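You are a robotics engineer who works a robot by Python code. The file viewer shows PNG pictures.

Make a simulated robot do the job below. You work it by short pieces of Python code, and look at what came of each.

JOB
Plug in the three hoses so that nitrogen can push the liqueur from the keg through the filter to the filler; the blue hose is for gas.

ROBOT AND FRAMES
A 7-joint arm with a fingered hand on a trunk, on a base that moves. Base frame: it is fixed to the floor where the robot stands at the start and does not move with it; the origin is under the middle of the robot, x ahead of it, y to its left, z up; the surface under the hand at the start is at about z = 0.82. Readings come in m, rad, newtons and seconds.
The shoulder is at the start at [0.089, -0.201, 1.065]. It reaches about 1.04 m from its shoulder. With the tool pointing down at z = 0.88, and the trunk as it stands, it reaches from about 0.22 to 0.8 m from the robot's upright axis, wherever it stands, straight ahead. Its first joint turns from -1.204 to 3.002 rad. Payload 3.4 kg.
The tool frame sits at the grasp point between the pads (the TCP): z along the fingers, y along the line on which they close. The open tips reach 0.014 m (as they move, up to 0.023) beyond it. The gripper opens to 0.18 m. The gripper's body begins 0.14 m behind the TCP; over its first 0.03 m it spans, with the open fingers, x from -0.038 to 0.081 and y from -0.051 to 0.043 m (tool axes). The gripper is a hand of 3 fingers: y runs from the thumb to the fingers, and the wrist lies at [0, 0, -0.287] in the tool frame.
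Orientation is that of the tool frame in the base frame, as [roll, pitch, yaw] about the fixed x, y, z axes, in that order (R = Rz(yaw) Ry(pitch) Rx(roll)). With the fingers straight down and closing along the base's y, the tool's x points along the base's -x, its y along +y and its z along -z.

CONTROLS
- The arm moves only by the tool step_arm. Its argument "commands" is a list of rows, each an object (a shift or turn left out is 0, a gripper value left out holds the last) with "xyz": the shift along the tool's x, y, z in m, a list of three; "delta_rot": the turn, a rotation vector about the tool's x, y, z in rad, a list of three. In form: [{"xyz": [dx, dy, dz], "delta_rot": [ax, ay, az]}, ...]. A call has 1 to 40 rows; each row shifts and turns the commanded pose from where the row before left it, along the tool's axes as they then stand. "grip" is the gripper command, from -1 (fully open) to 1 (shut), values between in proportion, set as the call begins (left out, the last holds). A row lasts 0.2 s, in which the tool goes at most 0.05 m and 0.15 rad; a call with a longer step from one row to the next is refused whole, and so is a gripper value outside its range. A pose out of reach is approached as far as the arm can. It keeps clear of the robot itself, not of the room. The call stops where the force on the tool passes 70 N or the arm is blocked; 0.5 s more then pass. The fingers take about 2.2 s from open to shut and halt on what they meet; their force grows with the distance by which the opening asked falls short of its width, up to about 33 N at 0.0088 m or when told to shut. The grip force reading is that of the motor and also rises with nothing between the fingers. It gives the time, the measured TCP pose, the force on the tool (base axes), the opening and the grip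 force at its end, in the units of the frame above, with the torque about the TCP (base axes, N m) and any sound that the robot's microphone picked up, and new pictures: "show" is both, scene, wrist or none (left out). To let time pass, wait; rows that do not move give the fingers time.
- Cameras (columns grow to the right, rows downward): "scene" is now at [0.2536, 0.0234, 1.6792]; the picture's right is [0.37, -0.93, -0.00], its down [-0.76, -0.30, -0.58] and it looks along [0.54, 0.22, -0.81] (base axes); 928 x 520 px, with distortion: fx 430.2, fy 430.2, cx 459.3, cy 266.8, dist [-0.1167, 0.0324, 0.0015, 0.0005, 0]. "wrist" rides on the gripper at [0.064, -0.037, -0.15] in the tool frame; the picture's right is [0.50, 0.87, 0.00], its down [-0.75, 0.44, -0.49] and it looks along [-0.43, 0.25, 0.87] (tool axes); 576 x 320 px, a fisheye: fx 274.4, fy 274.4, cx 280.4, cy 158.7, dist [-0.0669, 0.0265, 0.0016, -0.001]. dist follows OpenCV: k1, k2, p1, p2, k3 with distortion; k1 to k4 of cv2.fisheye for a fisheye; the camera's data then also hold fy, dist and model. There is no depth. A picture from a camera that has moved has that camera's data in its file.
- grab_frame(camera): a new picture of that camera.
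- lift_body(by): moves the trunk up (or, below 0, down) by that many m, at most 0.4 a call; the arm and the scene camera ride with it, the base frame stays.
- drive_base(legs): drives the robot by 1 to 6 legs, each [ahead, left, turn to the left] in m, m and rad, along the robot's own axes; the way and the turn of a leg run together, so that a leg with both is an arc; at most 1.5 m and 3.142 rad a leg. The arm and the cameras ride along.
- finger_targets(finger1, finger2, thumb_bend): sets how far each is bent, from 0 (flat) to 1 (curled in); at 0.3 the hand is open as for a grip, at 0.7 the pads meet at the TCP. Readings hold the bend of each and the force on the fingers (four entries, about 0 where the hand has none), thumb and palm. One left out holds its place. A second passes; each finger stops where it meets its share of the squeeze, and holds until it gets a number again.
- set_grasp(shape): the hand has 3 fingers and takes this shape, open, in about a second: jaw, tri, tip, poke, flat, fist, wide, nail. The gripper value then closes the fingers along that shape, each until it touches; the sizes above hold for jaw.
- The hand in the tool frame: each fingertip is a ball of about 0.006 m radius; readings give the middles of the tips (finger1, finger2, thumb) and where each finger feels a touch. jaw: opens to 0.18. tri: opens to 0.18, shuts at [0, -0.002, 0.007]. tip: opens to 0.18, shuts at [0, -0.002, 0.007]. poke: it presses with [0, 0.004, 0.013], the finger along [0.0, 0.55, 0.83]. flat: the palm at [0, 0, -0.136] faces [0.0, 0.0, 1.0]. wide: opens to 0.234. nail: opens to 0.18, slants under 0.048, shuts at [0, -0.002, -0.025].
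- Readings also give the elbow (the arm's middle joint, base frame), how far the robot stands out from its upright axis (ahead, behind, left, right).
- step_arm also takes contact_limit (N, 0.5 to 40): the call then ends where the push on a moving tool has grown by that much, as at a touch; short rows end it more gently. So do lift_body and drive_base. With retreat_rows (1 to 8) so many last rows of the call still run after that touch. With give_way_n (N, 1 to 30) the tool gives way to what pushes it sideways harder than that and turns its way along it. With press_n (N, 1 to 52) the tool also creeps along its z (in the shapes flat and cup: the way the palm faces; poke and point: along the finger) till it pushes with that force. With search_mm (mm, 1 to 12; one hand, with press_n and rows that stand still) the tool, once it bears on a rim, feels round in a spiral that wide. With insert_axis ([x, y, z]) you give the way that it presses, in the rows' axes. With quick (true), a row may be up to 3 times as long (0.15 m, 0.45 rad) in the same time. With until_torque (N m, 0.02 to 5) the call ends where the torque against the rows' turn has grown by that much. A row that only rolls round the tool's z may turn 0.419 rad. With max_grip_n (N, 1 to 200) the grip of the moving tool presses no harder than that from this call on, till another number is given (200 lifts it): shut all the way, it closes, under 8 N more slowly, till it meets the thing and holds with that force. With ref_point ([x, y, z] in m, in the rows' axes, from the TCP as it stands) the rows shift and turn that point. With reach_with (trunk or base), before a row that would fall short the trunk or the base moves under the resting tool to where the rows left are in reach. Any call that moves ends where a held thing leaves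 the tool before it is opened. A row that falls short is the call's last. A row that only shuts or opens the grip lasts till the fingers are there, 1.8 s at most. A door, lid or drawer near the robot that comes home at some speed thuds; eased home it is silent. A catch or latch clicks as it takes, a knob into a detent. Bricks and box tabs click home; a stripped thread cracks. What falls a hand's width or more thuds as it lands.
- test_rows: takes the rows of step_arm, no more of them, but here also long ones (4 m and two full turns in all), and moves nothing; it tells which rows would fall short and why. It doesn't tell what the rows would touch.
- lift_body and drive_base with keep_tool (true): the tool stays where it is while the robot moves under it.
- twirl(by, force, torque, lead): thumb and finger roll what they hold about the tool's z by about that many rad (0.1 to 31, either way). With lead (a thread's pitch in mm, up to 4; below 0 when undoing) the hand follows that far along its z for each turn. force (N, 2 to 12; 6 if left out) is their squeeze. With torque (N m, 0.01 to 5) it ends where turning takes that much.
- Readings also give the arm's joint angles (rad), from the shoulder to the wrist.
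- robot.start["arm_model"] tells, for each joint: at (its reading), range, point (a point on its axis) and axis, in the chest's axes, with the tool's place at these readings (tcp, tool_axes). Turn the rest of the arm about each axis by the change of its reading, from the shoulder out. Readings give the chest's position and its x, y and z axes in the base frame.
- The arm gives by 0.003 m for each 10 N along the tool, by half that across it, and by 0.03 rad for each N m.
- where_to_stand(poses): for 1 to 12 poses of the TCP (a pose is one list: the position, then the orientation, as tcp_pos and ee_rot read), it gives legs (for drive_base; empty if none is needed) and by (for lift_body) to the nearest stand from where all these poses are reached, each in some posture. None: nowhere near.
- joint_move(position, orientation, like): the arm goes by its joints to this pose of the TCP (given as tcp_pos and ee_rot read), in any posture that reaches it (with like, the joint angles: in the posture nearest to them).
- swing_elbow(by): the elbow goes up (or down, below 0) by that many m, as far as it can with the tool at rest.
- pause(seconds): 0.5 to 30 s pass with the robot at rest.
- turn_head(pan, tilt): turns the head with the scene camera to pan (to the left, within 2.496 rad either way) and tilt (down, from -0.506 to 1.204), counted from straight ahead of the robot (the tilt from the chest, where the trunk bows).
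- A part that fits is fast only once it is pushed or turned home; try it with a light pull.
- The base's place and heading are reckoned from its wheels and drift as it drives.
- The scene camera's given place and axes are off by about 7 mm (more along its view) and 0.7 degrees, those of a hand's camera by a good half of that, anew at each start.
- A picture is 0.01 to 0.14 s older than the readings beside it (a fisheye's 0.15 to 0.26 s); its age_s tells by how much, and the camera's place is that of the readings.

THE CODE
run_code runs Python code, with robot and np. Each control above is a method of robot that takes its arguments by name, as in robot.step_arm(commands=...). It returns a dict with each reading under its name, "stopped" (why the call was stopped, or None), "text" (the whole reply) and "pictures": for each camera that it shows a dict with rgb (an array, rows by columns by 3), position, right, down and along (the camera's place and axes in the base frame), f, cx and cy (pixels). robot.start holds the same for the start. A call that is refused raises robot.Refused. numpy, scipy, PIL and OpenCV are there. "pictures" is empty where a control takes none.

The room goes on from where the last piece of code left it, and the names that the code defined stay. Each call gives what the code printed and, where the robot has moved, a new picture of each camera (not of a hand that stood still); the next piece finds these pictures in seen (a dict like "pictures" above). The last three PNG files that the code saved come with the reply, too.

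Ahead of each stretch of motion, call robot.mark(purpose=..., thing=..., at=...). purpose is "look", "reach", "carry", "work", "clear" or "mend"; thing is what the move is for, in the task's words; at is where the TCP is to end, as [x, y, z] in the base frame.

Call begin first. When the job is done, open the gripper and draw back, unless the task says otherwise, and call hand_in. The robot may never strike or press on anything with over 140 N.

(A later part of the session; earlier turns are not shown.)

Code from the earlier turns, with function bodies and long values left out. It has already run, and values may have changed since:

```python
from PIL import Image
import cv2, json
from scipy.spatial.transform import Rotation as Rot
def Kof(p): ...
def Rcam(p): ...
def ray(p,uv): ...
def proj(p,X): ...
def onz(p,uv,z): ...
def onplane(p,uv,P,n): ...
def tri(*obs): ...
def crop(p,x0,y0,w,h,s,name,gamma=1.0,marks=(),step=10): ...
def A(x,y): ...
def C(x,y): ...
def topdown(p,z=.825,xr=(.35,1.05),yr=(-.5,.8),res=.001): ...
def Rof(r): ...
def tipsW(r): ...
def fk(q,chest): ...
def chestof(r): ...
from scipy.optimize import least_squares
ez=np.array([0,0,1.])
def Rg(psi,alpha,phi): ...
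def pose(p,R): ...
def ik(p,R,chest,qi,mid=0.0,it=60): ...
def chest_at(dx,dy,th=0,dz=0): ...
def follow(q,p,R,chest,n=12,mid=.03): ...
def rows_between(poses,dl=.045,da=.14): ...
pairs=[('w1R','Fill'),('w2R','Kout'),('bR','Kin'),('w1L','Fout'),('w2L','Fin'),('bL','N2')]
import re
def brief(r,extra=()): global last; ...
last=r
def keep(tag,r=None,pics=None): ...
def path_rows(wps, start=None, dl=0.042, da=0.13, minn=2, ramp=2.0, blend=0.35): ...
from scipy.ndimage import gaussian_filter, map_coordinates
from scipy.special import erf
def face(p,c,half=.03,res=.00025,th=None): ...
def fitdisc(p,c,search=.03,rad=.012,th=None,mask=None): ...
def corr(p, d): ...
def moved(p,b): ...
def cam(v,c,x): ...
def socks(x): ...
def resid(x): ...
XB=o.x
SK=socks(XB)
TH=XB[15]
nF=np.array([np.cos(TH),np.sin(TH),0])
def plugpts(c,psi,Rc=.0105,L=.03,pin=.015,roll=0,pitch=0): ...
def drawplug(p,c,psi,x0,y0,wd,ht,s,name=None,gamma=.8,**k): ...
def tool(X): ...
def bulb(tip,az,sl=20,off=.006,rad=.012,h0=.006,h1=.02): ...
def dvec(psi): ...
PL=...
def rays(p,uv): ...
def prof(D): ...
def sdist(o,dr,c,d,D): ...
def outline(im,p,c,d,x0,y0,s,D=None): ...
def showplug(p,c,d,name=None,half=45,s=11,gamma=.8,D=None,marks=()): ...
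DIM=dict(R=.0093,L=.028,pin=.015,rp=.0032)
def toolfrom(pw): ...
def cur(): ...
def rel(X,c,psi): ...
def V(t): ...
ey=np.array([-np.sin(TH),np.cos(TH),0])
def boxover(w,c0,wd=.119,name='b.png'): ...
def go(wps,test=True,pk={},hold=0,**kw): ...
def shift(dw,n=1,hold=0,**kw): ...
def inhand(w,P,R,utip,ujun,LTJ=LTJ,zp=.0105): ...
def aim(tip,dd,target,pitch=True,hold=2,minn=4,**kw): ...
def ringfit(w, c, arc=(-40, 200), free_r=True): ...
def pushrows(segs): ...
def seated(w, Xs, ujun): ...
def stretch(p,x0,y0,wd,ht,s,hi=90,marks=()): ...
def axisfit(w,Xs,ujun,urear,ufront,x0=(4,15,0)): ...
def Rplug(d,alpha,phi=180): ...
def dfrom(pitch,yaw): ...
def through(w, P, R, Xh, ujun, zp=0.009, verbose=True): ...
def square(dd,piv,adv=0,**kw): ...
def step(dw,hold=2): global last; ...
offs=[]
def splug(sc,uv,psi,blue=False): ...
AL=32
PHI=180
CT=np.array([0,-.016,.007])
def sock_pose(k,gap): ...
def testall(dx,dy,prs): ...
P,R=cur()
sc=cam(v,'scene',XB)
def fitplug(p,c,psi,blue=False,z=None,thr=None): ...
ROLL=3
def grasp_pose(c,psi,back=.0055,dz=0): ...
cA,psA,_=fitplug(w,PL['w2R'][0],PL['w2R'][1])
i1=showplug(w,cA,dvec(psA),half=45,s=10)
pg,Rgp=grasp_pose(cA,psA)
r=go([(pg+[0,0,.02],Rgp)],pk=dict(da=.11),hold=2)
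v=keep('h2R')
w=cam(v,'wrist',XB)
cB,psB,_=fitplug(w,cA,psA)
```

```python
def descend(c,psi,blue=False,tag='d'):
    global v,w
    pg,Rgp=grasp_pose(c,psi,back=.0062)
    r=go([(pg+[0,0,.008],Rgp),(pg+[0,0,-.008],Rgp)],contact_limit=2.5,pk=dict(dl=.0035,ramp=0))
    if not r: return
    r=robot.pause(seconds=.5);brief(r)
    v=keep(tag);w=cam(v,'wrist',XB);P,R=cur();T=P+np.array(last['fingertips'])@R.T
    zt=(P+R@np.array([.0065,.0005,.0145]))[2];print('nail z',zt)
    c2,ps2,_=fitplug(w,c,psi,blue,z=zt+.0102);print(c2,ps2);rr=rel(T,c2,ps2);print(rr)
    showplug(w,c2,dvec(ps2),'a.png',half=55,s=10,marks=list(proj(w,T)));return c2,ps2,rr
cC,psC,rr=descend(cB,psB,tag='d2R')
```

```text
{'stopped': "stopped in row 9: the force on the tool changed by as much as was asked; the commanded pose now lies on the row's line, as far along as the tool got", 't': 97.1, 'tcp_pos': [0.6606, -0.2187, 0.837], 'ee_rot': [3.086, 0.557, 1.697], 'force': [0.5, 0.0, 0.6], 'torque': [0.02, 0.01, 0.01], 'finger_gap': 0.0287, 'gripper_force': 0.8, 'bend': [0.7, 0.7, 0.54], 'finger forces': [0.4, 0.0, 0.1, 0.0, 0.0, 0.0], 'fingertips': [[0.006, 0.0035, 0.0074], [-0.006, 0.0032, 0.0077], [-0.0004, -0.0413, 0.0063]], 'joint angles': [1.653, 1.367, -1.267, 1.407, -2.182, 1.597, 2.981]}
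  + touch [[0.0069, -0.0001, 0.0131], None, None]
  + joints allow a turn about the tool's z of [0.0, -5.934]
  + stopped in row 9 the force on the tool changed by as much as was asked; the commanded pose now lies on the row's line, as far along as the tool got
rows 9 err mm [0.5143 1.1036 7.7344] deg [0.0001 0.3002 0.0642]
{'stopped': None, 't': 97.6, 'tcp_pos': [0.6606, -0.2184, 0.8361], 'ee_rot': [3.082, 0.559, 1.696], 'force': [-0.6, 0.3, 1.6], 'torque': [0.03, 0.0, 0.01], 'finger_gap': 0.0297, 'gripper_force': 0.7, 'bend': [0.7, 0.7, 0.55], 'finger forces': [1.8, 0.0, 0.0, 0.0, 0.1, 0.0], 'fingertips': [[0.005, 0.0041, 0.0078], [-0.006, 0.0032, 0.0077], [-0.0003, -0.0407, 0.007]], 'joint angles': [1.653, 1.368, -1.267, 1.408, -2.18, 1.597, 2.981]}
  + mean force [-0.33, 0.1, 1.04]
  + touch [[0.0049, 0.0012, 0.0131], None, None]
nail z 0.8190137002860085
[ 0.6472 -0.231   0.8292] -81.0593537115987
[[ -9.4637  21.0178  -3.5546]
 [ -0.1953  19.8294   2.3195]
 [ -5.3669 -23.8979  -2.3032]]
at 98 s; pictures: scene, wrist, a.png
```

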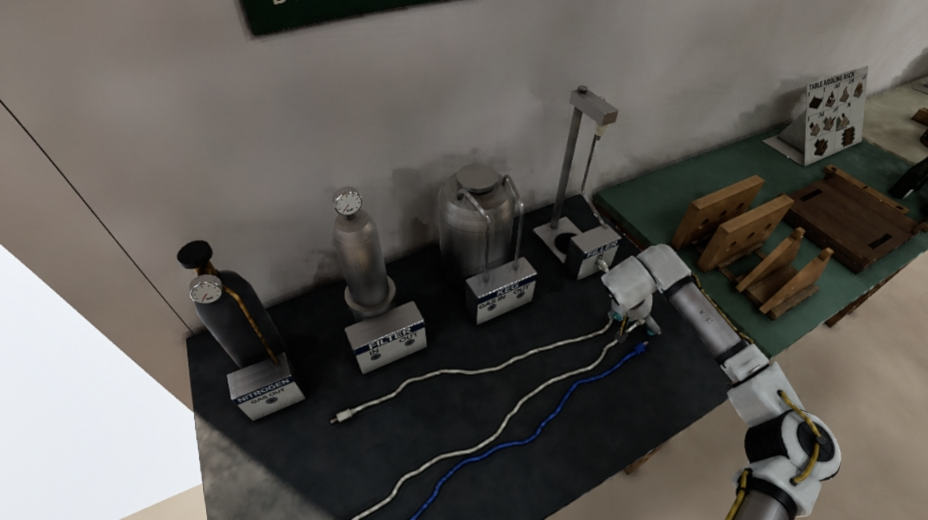

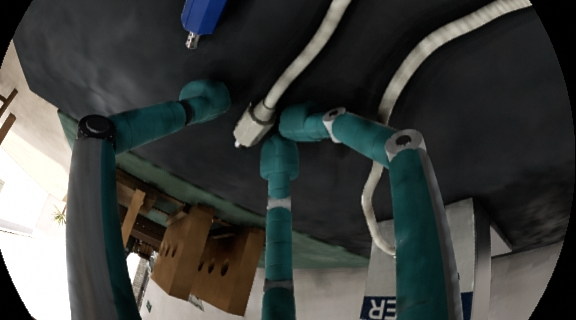

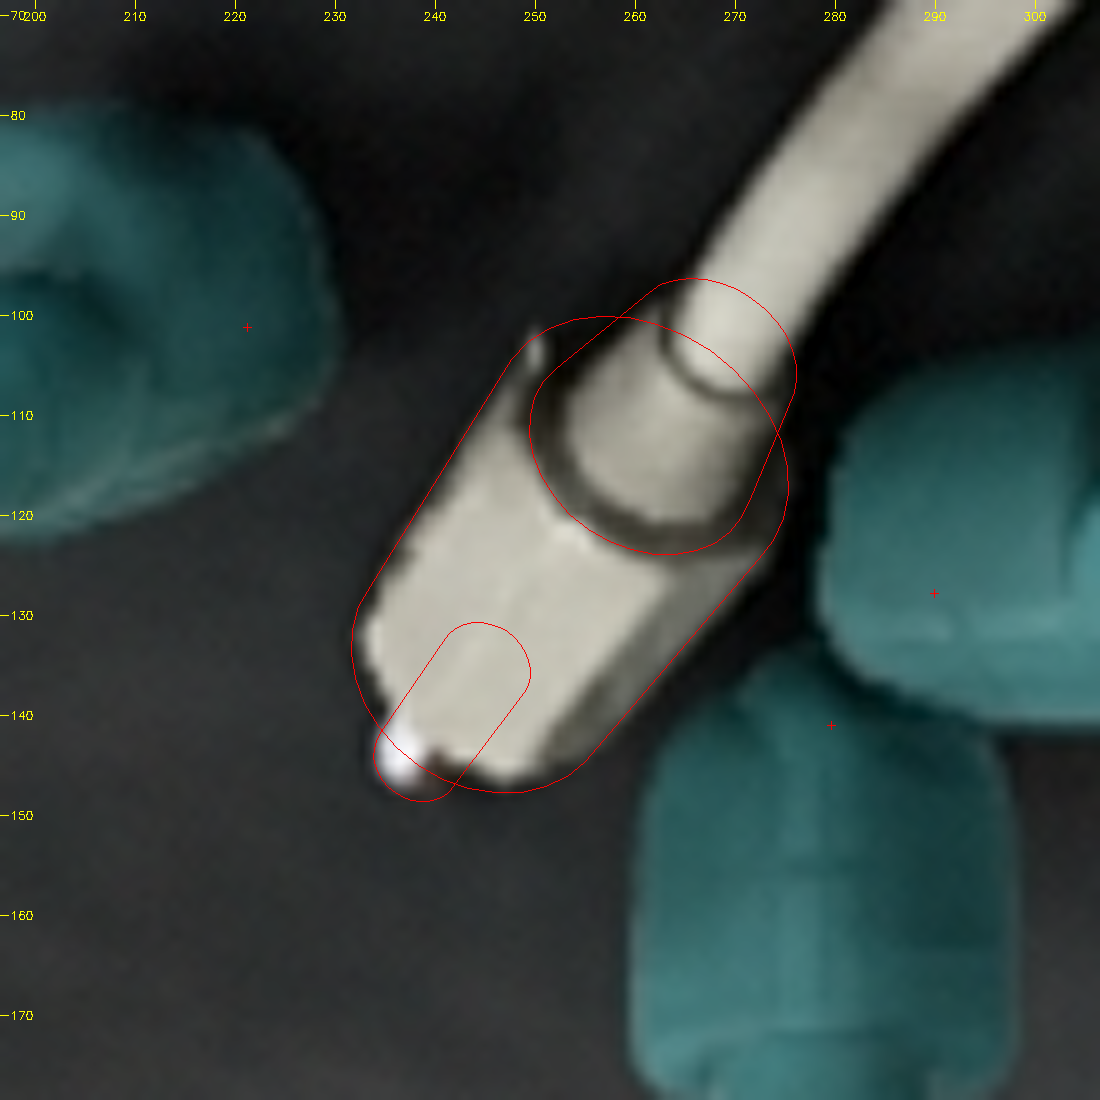

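```python
r=shift(-np.cross(ez,dvec(psC))*.0025-ez*.0012,1)
r=robot.finger_targets(thumb_bend=.675);brief(r)
v=keep('g2R');w=cam(v,'wrist',XB)
a=stretch(w,215,85,100,85,9,hi=220)
robot.mark(purpose='carry',thing='white hose plug to KEG OUT',at=[.795,.03,.879])
r=shift([0,0,.028],4,hold=2)
v=keep('l2R');w=cam(v,'wrist',XB)
Image.fromarray(np.hstack([a,stretch(w,215,85,100,85,9,hi=220)])).save('a.png')
```

```text
{'stopped': None, 't': 98.4, 'tcp_pos': [0.6582, -0.2194, 0.8363], 'ee_rot': [3.083, 0.557, 1.695], 'force': [1.2, 0.3, 2.0], 'torque': [-0.02, 0.03, 0.03], 'finger_gap': 0.0285, 'gripper_force': 1.1, 'bend': [0.7, 0.7, 0.55], 'finger forces': [0.8, 0.0, 0.1, 0.1, 1.2, 0.1], 'fingertips': [[0.0061, 0.0031, 0.0072], [-0.006, 0.0032, 0.0077], [0.0, -0.0397, 0.0071]], 'joint angles': [1.649, 1.375, -1.267, 1.414, -2.18, 1.595, 2.981]}
  + touch [[0.0049, 0.0013, 0.0123], None, [0.004, -0.0417, 0.0134]]
  + joints allow a turn about the tool's z of [0.0, -5.934]
{'stopped': None, 't': 99.5, 'tcp_pos': [0.6574, -0.2198, 0.8367], 'ee_rot': [3.088, 0.559, 1.696], 'force': [-2.0, 0.8, 3.1], 'torque': [-0.03, 0.11, -0.01], 'finger_gap': 0.0141, 'gripper_force': 2.6, 'bend': [0.7, 0.7, 0.63], 'finger forces': [0.0, 1.0, 0.0, 0.0, 4.1, 0.0], 'fingertips': [[0.0056, 0.0033, 0.0081], [-0.0056, 0.0031, 0.0077], [0.0001, -0.0255, 0.0085]], 'joint angles': [1.651, 1.374, -1.267, 1.412, -2.18, 1.599, 2.981]}
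  + mean force [-0.61, 0.43, 2.7]
  + touch [None, [-0.0028, 0.0011, 0.0079], [0.0032, -0.0246, 0.0144]]
{'stopped': None, 't': 101.0, 'tcp_pos': [0.6581, -0.2192, 0.8644], 'ee_rot': [3.086, 0.556, 1.694], 'force': [0.4, 0.2, -0.5], 'torque': [-0.02, 0.0, 0.03], 'finger_gap': 0.0141, 'gripper_force': 1.3, 'bend': [0.7, 0.7, 0.64], 'finger forces': [0.1, 1.0, 0.0, 0.0, 0.9, 0.0], 'fingertips': [[0.0064, 0.0039, 0.0073], [-0.0045, 0.0029, 0.0042], [-0.0002, -0.0232, 0.0093]], 'joint angles': [1.686, 1.372, -1.236, 1.412, -2.185, 1.651, 2.948]}
  + mean force [-0.14, -0.27, 0.23]
  + touch [None, [-0.003, -0.0003, 0.0063], [0.001, -0.0191, 0.0092]]
  + joints allow a turn about the tool's z of [0.0, -5.934]
at 101 s; pictures: scene, wrist, a.png
```

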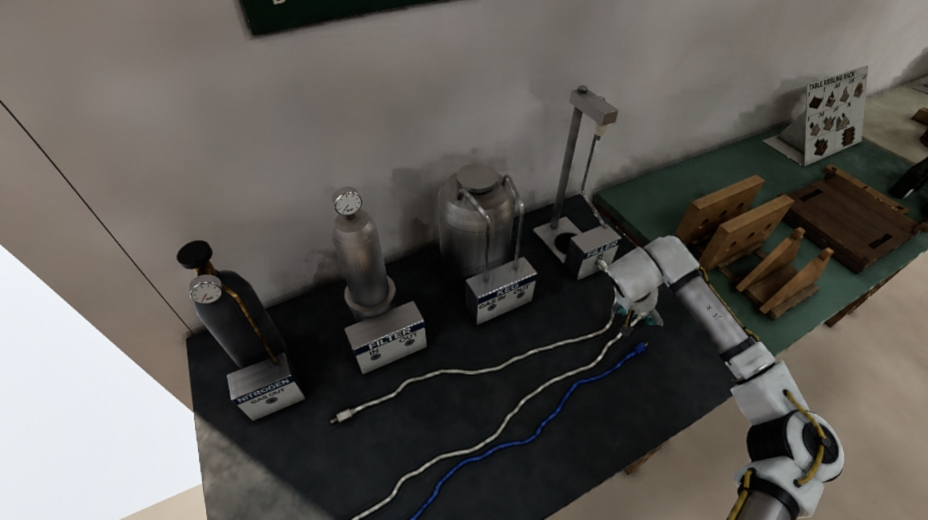

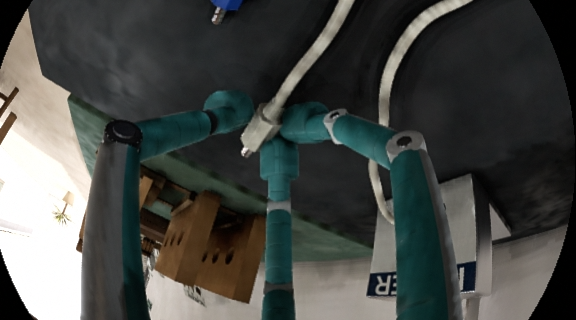

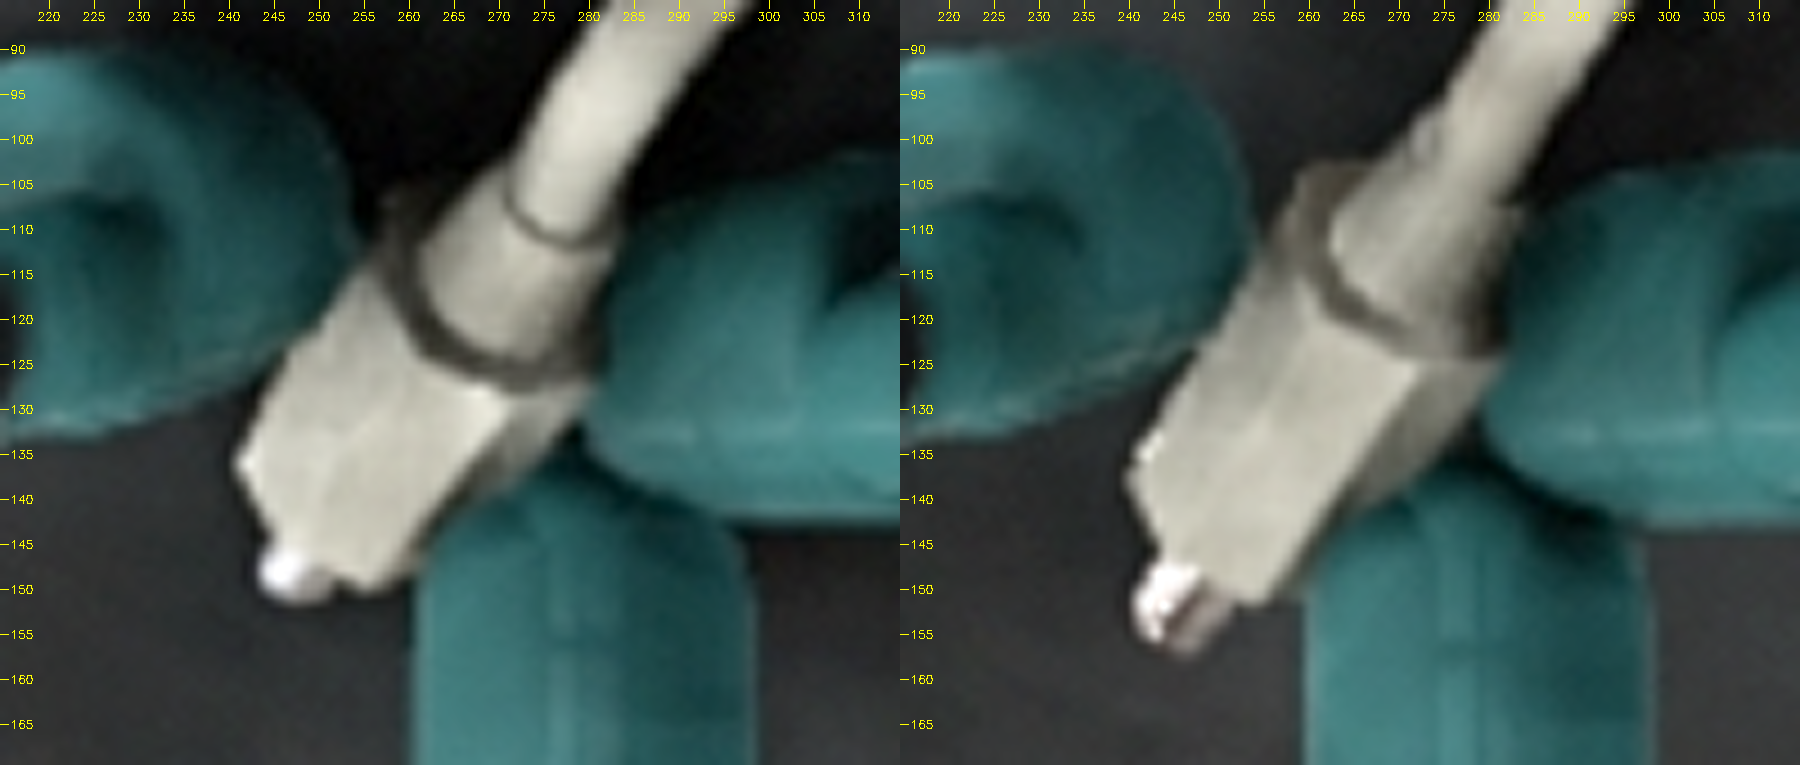

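```python
robot.mark(purpose='mend',thing='right plug of the second white hose',at=[.658,-.2195,.8365])
r=shift([0,0,-.0278],6,hold=1)
v=keep('g2Rb');w=cam(v,'wrist',XB);a=stretch(w,215,85,100,85,9,hi=220)
r=robot.finger_targets(thumb_bend=.675);brief(r)
v=keep('g2Rc');w=cam(v,'wrist',XB)
Image.fromarray(np.hstack([a,stretch(w,215,85,100,85,9,hi=220)])).save('a.png')
```

```text
{'stopped': None, 't': 102.5, 'tcp_pos': [0.6569, -0.2185, 0.8394], 'ee_rot': [3.08, 0.56, 1.692], 'force': [-0.9, -0.4, 4.0], 'torque': [-0.04, 0.01, 0.01], 'finger_gap': 0.0123, 'gripper_force': 5.6, 'bend': [0.69, 0.7, 0.66], 'finger forces': [1.6, 4.3, 0.1, 0.0, 5.0, 0.1], 'fingertips': [[0.0058, 0.0049, 0.0082], [-0.0058, 0.0035, 0.0094], [-0.0004, -0.0222, 0.0096]], 'joint angles': [1.639, 1.375, -1.248, 1.417, -2.183, 1.602, 2.983]}
  + touch [[0.004, 0.0011, 0.0072], [-0.0047, 0.0005, 0.0111], [0.0002, -0.018, 0.0102]]
  + joints allow a turn about the tool's z of [0.0, -5.934]
{'stopped': None, 't': 103.9, 'tcp_pos': [0.6594, -0.2174, 0.8392], 'ee_rot': [3.08, 0.56, 1.694], 'force': [1.7, -0.1, 5.4], 'torque': [-0.07, 0.03, 0.02], 'finger_gap': 0.0106, 'gripper_force': 12.9, 'bend': [0.7, 0.7, 0.66], 'finger forces': [6.6, 8.3, 0.1, 0.0, 11.7, 0.0], 'fingertips': [[0.0049, 0.0018, 0.0068], [-0.0066, 0.0024, 0.0087], [0.0002, -0.0236, 0.0101]], 'joint angles': [1.639, 1.374, -1.248, 1.417, -2.183, 1.599, 2.983]}
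  + mean force [0.05, -0.29, 3.88]
  + touch [[0.0045, -0.0016, 0.0072], [-0.0082, -0.0026, 0.013], [-0.0001, -0.0198, 0.0106]]
at 104 s; pictures: scene, wrist, a.png
```

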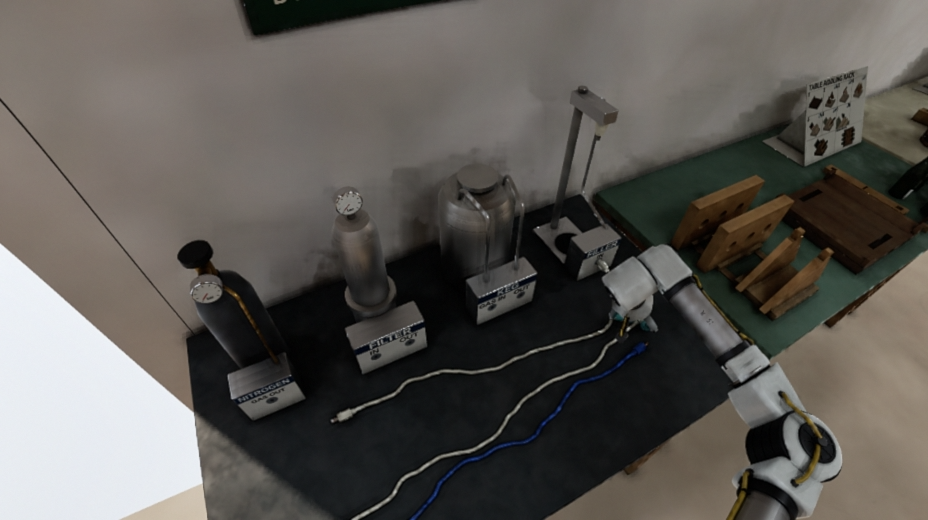

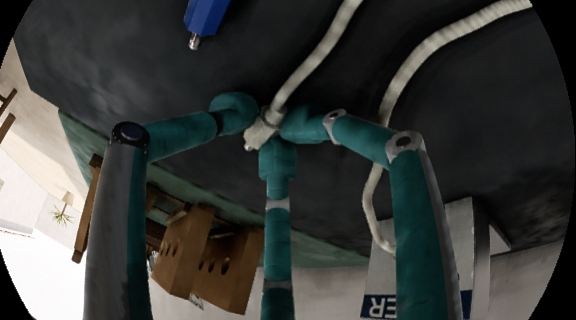

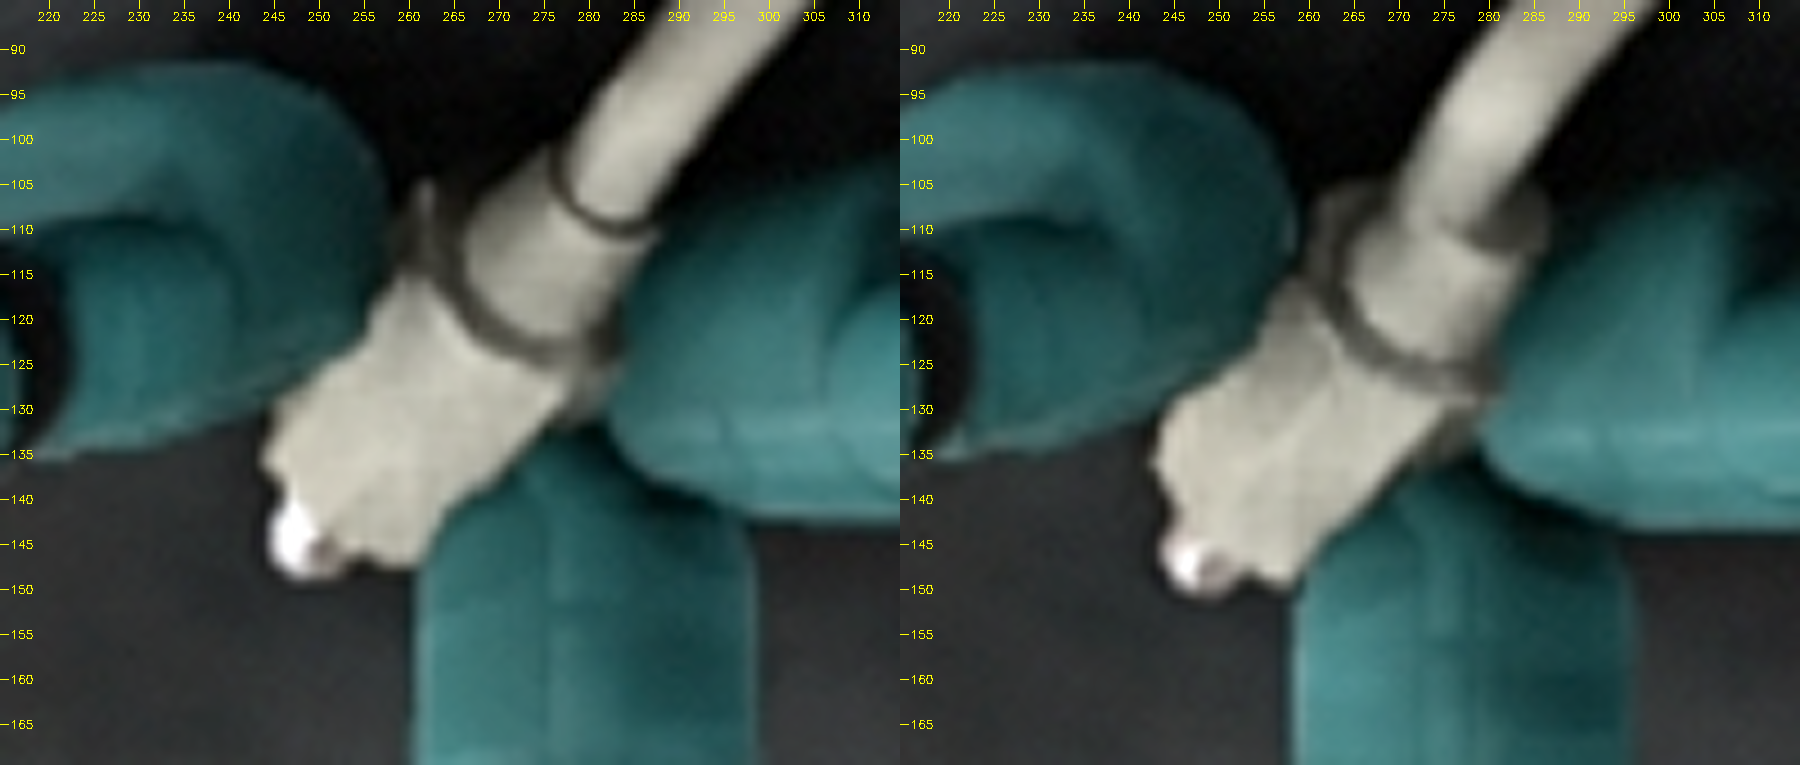

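```python
r=robot.finger_targets(thumb_bend=.585);brief(r)
v=keep('g2Rd');w=cam(v,'wrist',XB);a=stretch(w,215,85,100,85,9,hi=220)
cD,psD,_=fitplug(w,cC+[.004,0,0],psC,z=.8295);print(cD,psD)
ROLL=0.5;CT=np.array([0,-.0135,.007])
pg,Rgp=grasp_pose(cD,psC,back=.0058);P,R=cur();print(pg-P)
r=go([(np.r_[pg[:2],P[2]-.001],Rgp),(np.r_[pg[:2],P[2]-.011],Rgp)],contact_limit=3.5,pk=dict(dl=.003,ramp=0))
r=robot.pause(seconds=.5);brief(r)
v=keep('g2Re');w=cam(v,'wrist',XB);P,R=cur();T=P+np.array(last['fingertips'])@R.T
zt=(P+R@np.array([.0065,.0005,.0145]))[2]
c2,ps2,_=fitplug(w,cD,psD,z=zt+.0102);print(c2,ps2);print(rel(T,c2,ps2))
showplug(w,c2,dvec(ps2),'a.png',half=55,s=10,marks=list(proj(w,T)));pass
```

```text
{'stopped': None, 't': 105.2, 'tcp_pos': [0.6563, -0.2171, 0.8396], 'ee_rot': [3.094, 0.557, 1.699], 'force': [-0.8, 1.4, 7.1], 'torque': [-0.07, 0.38, -0.1], 'finger_gap': 0.0403, 'gripper_force': 3.3, 'bend': [0.7, 0.7, 0.41], 'finger forces': [0.1, 0.1, 0.1, 0.0, 6.9, 0.0], 'fingertips': [[0.0058, 0.0024, 0.0075], [-0.0056, 0.0045, 0.007], [-0.0002, -0.0532, 0.0111]], 'joint angles': [1.639, 1.37, -1.248, 1.412, -2.185, 1.611, 2.978]}
  + mean force [0.64, 0.28, 5.09]
  + touch [None, None, [0.0039, -0.0556, 0.0172]]
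[ 0.6461 -0.2343  0.8295] -79.96921548532853
[ 0.0009 -0.0061 -0.004 ]
{'stopped': "stopped in row 5: the force on the tool changed by as much as was asked; the commanded pose now lies on the row's line, as far along as the tool got", 't': 106.7, 'tcp_pos': [0.66, -0.2253, 0.8377], 'ee_rot': [3.135, 0.558, 1.72], 'force': [-0.5, 1.4, 2.6], 'torque': [-0.05, 0.15, -0.07], 'finger_gap': 0.0393, 'gripper_force': 1.3, 'bend': [0.7, 0.7, 0.41], 'finger forces': [0.0, 0.1, 0.1, 0.1, 2.5, 0.1], 'fingertips': [[0.0059, 0.0028, 0.0068], [-0.0058, 0.0025, 0.0068], [0.0002, -0.0506, 0.011]], 'joint angles': [1.644, 1.344, -1.246, 1.361, -2.197, 1.63, 2.936]}
  + touch [None, None, [0.0042, -0.0553, 0.0185]]
  + joints allow a turn about the tool's z of [0.0, -5.934]
  + stopped in row 5 the force on the tool changed by as much as was asked; the commanded pose now lies on the row's line, as far along as the tool got
rows 6 err mm [ 2.1401 -2.4999  9.1285] deg [ 0.0004  0.1818 -0.1917]
{'stopped': None, 't': 107.2, 'tcp_pos': [0.6592, -0.2234, 0.8385], 'ee_rot': [3.129, 0.557, 1.717], 'force': [-0.4, 1.9, 5.5], 'torque': [-0.06, 0.29, -0.08], 'finger_gap': 0.0399, 'gripper_force': 2.9, 'bend': [0.7, 0.7, 0.39], 'finger forces': [0.1, 0.0, 0.1, 0.0, 5.4, 0.0], 'fingertips': [[0.0059, 0.0028, 0.0068], [-0.0058, 0.0025, 0.0068], [-0.0002, -0.0522, 0.0122]], 'joint angles': [1.644, 1.347, -1.244, 1.367, -2.196, 1.628, 2.937]}
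  + mean force [-0.44, 1.61, 3.64]
  + touch [None, None, [0.0039, -0.0553, 0.0194]]
[ 0.6449 -0.2282  0.833 ] -80.62256363641183
[[ -2.9847  16.2974  -3.3173]
 [  6.9505  15.8262   2.851 ]
 [  4.4711 -38.7653  -5.2875]]
at 107 s; pictures: scene, wrist, a.png
```

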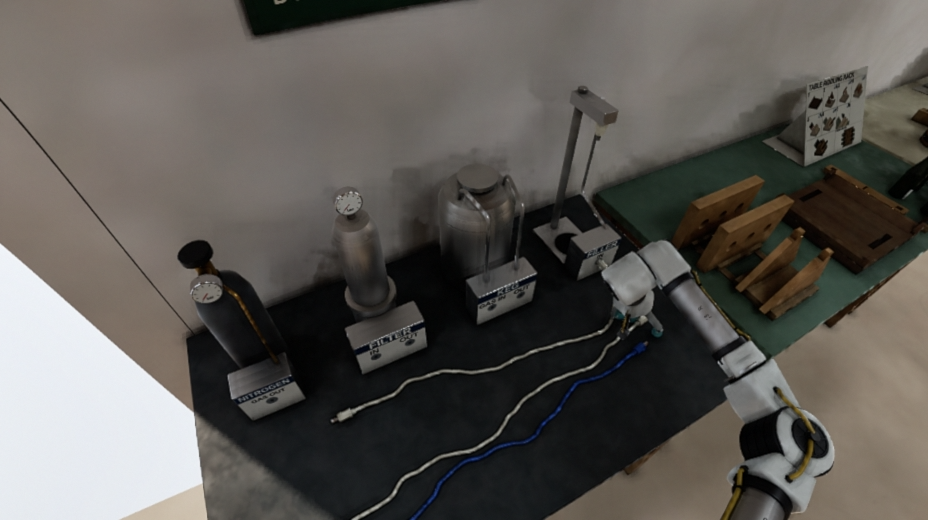

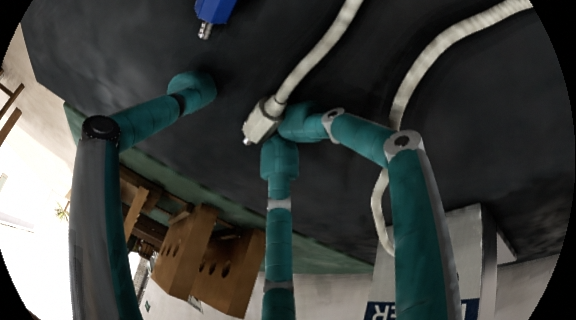

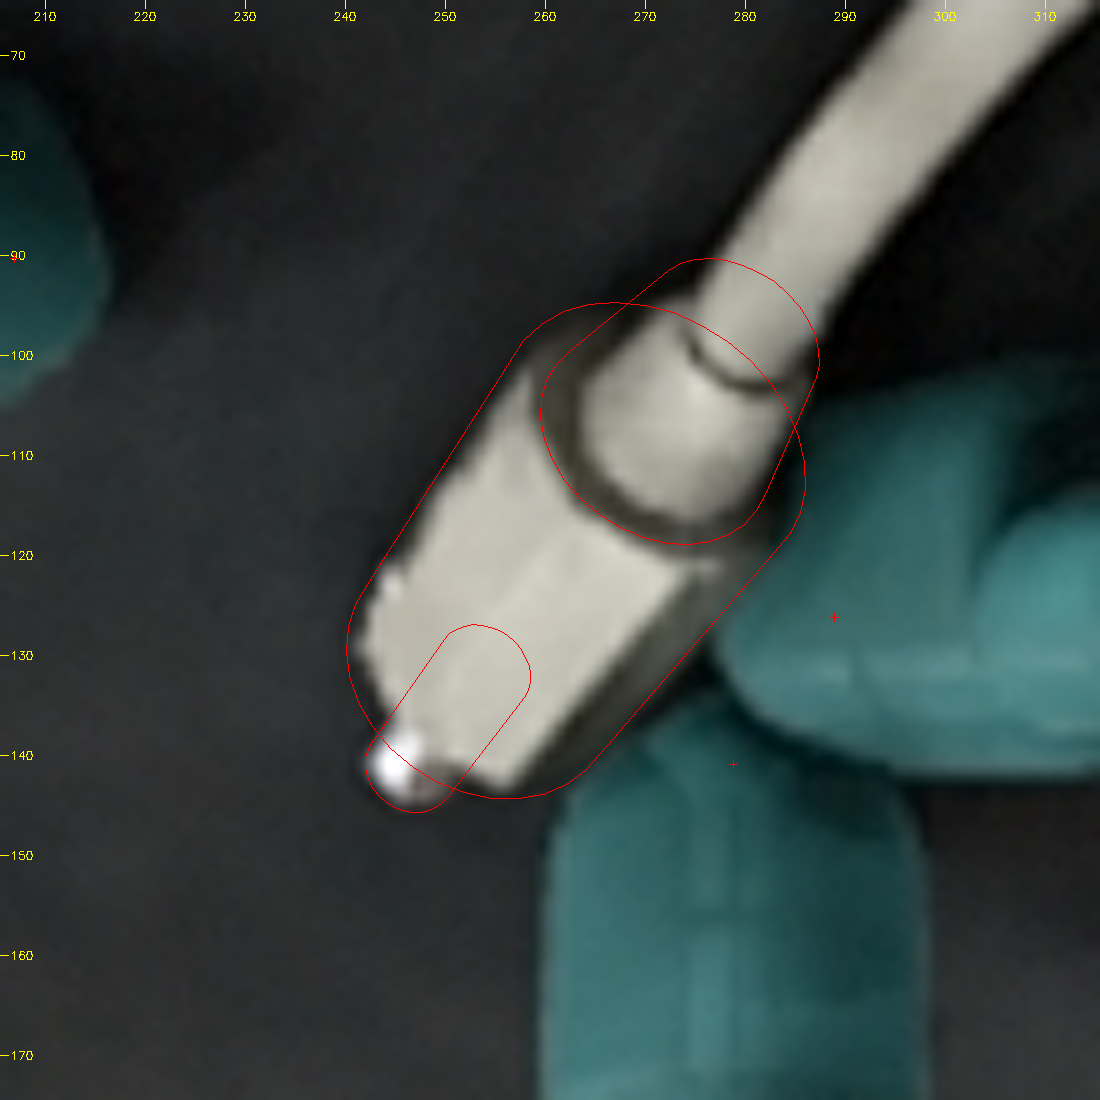

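```python
ROLL=0;CT=np.array([0,-.0145,.007])
cD,psD,_=fitplug(w,cD,psD,z=.830);pg,Rgp=grasp_pose(cD,psD,back=.006);print(pg,P)
r=go([(np.r_[pg[:2],P[2]+.008],Rgp)],pk=dict(minn=2),hold=1)
r=robot.finger_targets(thumb_bend=.565);brief(r)
v=keep('h2Rb');w=cam(v,'wrist',XB);P,R=cur();T=P+np.array(last['fingertips'])@R.T
cB,psB,_=fitplug(w,cD,psD,z=.830);print(cB,psB);print(rel(T,cB,psB))
showplug(w,cB,dvec(psB),'a.png',half=55,s=10,marks=list(proj(w,T)));pass
```

```text
[ 0.6589 -0.2206  0.8359] [ 0.6578 -0.2244  0.8385]
{'stopped': None, 't': 108.0, 'tcp_pos': [0.6589, -0.2214, 0.8438], 'ee_rot': [3.136, 0.559, 1.728], 'force': [0.0, -0.4, 0.5], 'torque': [0.01, 0.01, 0.01], 'finger_gap': 0.04, 'gripper_force': 0.0, 'bend': [0.7, 0.7, 0.37], 'finger forces': [0.0, 0.0, 0.0, 0.0, 0.0, 0.0], 'fingertips': [[0.0059, 0.0028, 0.0068], [-0.0058, 0.0025, 0.0068], [0.0002, -0.0527, 0.0137]], 'joint angles': [1.653, 1.347, -1.237, 1.377, -2.201, 1.644, 2.929]}
  + joints allow a turn about the tool's z of [0.0, -5.934]
rows 2 err mm [-0.0079 -0.7581 -2.713 ] deg [ 0.0147 -0.2728  0.097 ]
{'stopped': None, 't': 108.9, 'tcp_pos': [0.6592, -0.2213, 0.8439], 'ee_rot': [3.136, 0.559, 1.728], 'force': [0.0, 0.1, 0.3], 'torque': [-0.03, -0.02, -0.01], 'finger_gap': 0.0262, 'gripper_force': 0.1, 'bend': [0.7, 0.7, 0.56], 'finger forces': [0.0, 0.0, 0.0, 0.0, 0.0, 0.0], 'fingertips': [[0.0059, 0.0028, 0.0068], [-0.0058, 0.0025, 0.0068], [-0.0001, -0.0378, 0.0068]], 'joint angles': [1.653, 1.347, -1.239, 1.379, -2.201, 1.646, 2.929]}
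  + mean force [-0.02, 0.14, -0.13]
[ 0.645  -0.2308  0.83  ] -80.66501240161992
[[ -7.6337  17.4613   4.715 ]
 [  2.2872  17.1339  10.9156]
 [ -2.4786 -23.1517   7.6082]]
at 109 s; pictures: scene, wrist, a.png
```

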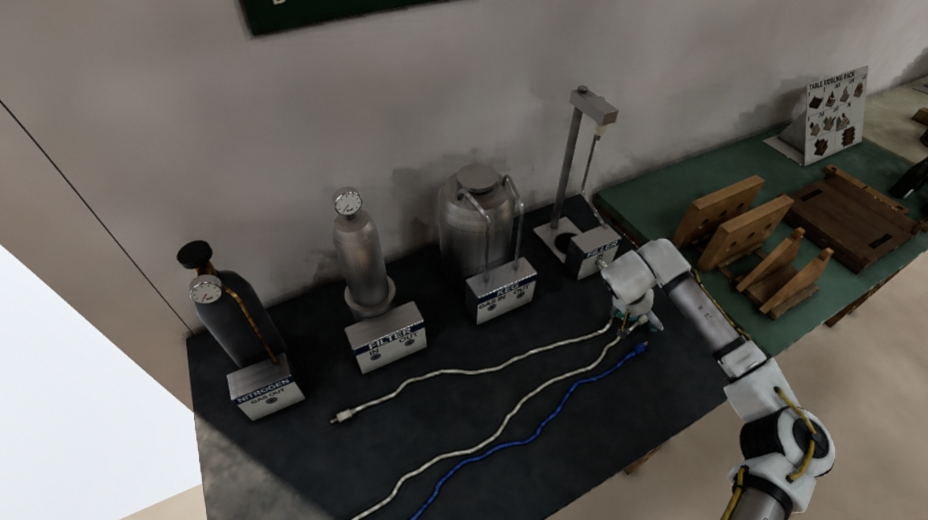

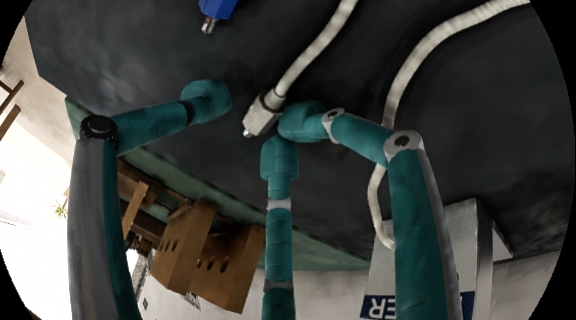

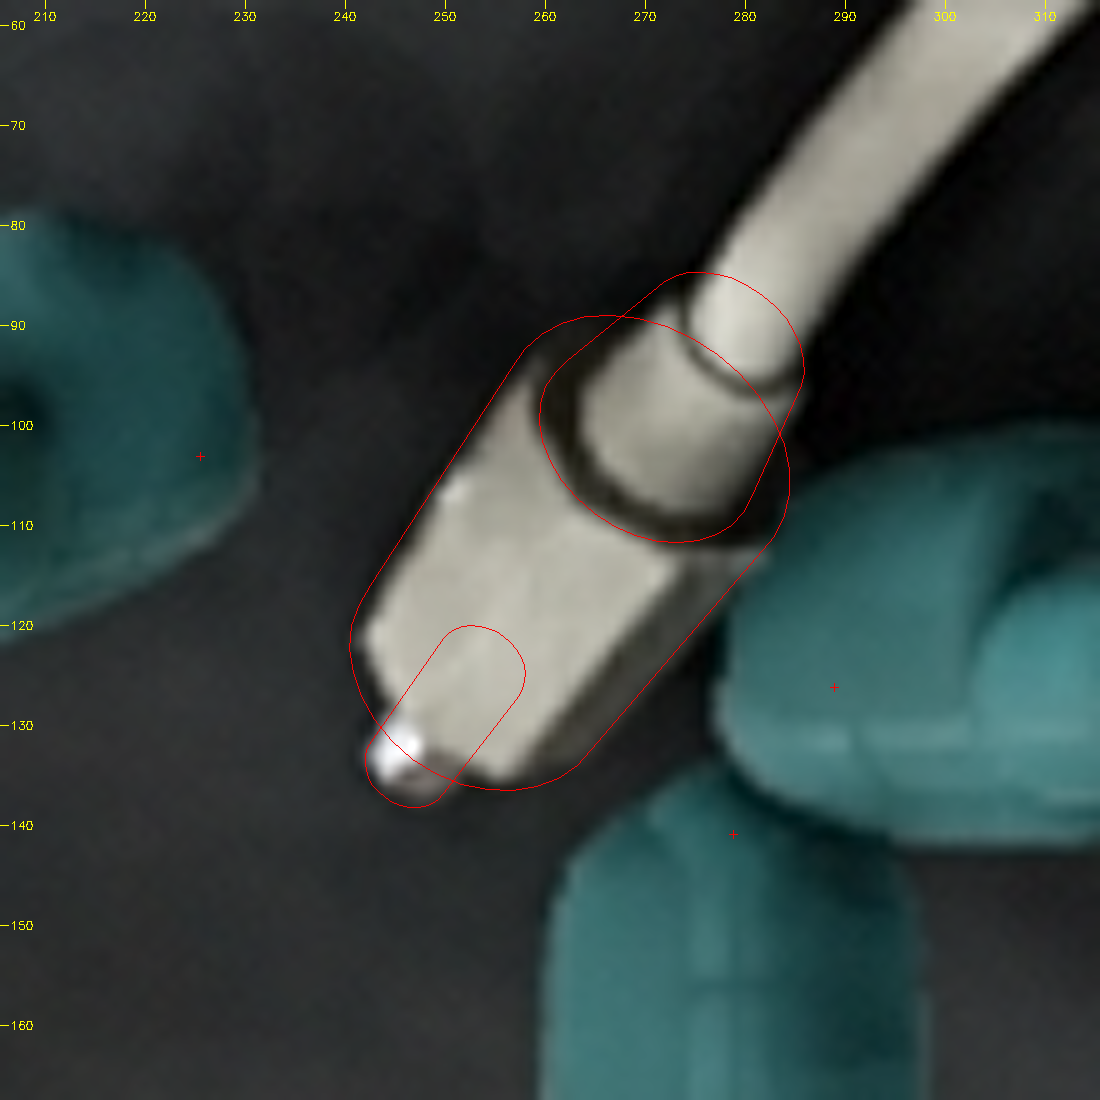

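```python
robot.mark(purpose="reach",thing="white hose plug",at=[float(x) for x in grasp_pose(cB,psB,.0062)[0]])
out=descend(cB,psB,tag='w2Rd3')
print(last['text'])
```

```text
{'stopped': "stopped in row 6: the force on the tool changed by as much as was asked; the commanded pose now lies on the row's line, as far along as the tool got", 't': 110.7, 'tcp_pos': [0.6586, -0.2199, 0.8358], 'ee_rot': [3.136, 0.559, 1.728], 'force': [-1.0, -0.3, 3.6], 'torque': [-0.02, 0.01, 0.0], 'finger_gap': 0.0269, 'gripper_force': 1.5, 'bend': [0.7, 0.69, 0.56], 'finger forces': [3.1, 0.1, 0.0, 0.0, 0.0, 0.0], 'fingertips': [[0.0052, 0.0032, 0.0069], [-0.0065, 0.0034, 0.0078], [-0.0001, -0.0378, 0.0068]], 'joint angles': [1.634, 1.346, -1.239, 1.384, -2.201, 1.634, 2.944]}
  + touch [[0.0063, 0.0007, 0.0147], None, None]
  + joints allow a turn about the tool's z of [0.0, -5.934]
  + stopped in row 6 the force on the tool changed by as much as was asked; the commanded pose now lies on the row's line, as far along as the tool got
rows 6 err mm [ 0.9413 -1.2215  7.8637] deg [ 0.0153 -0.2727 -0.158 ]
{'stopped': None, 't': 111.2, 'tcp_pos': [0.6587, -0.2201, 0.8362], 'ee_rot': [3.136, 0.559, 1.728], 'force': [-0.8, -1.5, 3.9], 'torque': [-0.02, -0.01, 0.01], 'finger_gap': 0.0276, 'gripper_force': 0.9, 'bend': [0.7, 0.7, 0.56], 'finger forces': [3.1, 0.0, 0.0, 0.1, 0.0, 0.1], 'fingertips': [[0.0063, 0.0042, 0.0077], [-0.0065, 0.0034, 0.0078], [-0.0001, -0.0378, 0.0068]], 'joint angles': [1.634, 1.346, -1.237, 1.384, -2.201, 1.634, 2.944]}
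  + mean force [-1.27, -0.59, 3.29]
  + touch [[0.0078, 0.0007, 0.0142], None, None]
nail z 0.8197376215984212
[ 0.6455 -0.232   0.8299] -80.5352539726918
[[-11.0477  19.107   -4.3115]
 [ -0.1493  18.2604   2.3967]
 [ -6.1388 -22.9196  -0.3829]]
t: 111.2
tcp_pos: [0.6587, -0.2201, 0.8362]
ee_rot: [3.136, 0.559, 1.728]
force: [-0.8, -1.5, 3.9]
mean force: [-1.27, -0.59, 3.29]
torque: [-0.02, -0.01, 0.01]
finger_gap: 0.0276
gripper_force: 0.9
shape: fingers
bend: [0.7, 0.7, 0.56]
finger forces: [3.1, 0.0, 0.0, 0.1, 0.0, 0.1]
fingertips: [[0.0063, 0.0042, 0.0077], [-0.0065, 0.0034, 0.0078], [-0.0001, -0.0378, 0.0068]]
touch: [[0.0078, 0.0007, 0.0142], -, -]
joint angles: [1.634, 1.346, -1.237, 1.384, -2.201, 1.634, 2.944]
elbow: [0.2729, -0.0994, 1.0635]
trunk travel left (down, up): [-0.181, 0.361]
robot x, y, heading: [0.073, 0.4701, 0.003]
stands out: [0.624, 0.276, 0.241, 0.716]
chest position: [0.1405, 0.4656, 1.0754]
chest axes: [[0.9747, 0.0036, -0.2236], [-0.0023, 1.0, 0.0059], [0.2236, -0.0053, 0.9747]]
head pan, tilt: [-0.45, 0.85]
at 111 s; pictures: scene, wrist, a.png
```

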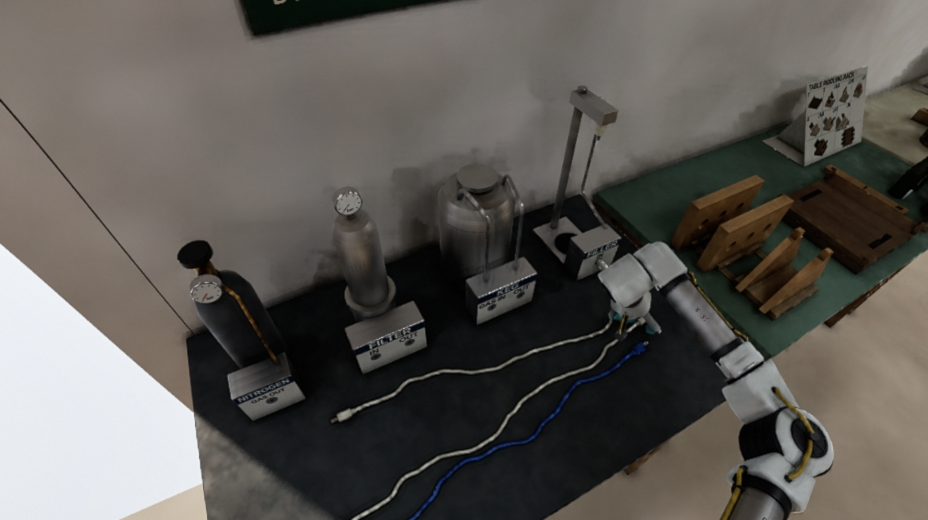

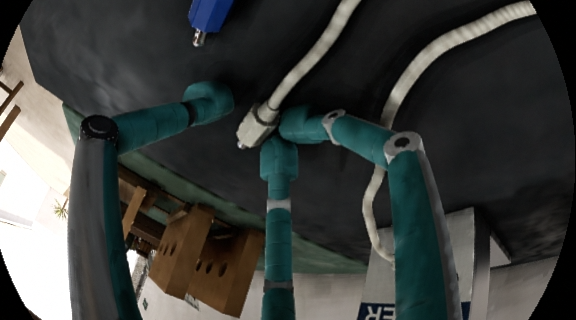

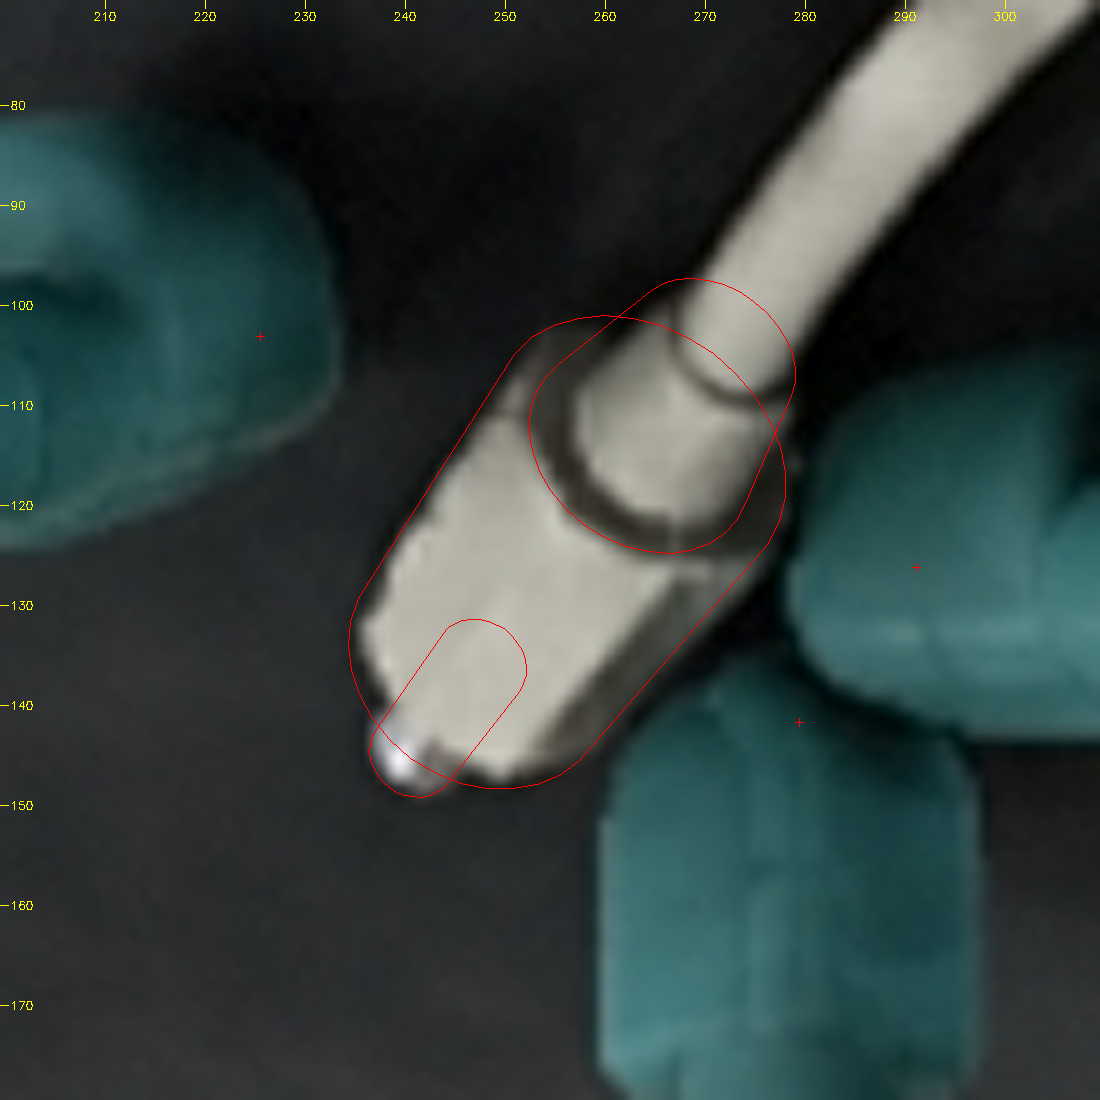

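```python
cB,psB,_=out
r=robot.finger_targets(thumb_bend=.675);brief(r);print(r.get('touch'))
v=keep('w2Rg3');w=cam(v,'wrist',XB);P,R=cur();T=P+np.array(last['fingertips'])@R.T
c2,ps2,_=fitplug(w,cB,psB,False);print(c2,ps2);print(rel(T,c2,ps2))
showplug(w,c2,dvec(ps2),'a.png',half=55,s=10,marks=list(proj(w,T)))
```

```text
{'stopped': None, 't': 112.5, 'tcp_pos': [0.6595, -0.2181, 0.8383], 'ee_rot': [3.134, 0.559, 1.728], 'force': [-0.6, 1.3, 6.2], 'torque': [0.02, 0.0, -0.02], 'finger_gap': 0.0093, 'gripper_force': 23.0, 'bend': [0.68, 0.68, 0.67], 'finger forces': [16.4, 10.3, 0.1, 0.1, 20.8, 0.1], 'fingertips': [[0.0058, 0.0081, 0.0087], [-0.0073, 0.0075, 0.0079], [-0.0004, -0.0158, 0.009]], 'joint angles': [1.635, 1.346, -1.237, 1.386, -2.201, 1.635, 2.944]}
  + mean force [-1.23, -0.34, 4.42]
  + touch [[0.0059, 0.0038, 0.0119], [-0.0063, 0.0047, 0.0118], [-0.0004, -0.0125, 0.0093]]
[[0.0059, 0.0038, 0.0119], [-0.0063, 0.0047, 0.0118], [-0.0004, -0.0125, 0.0093]]
[ 0.6597 -0.2294  0.8299] -78.5088310939806
[[-11.1398  11.3425  -2.6311]
 [ -0.5007  10.3125   5.0081]
 [ -6.5585 -12.754    0.2173]]
at 112 s; pictures: scene, wrist, a.png
```

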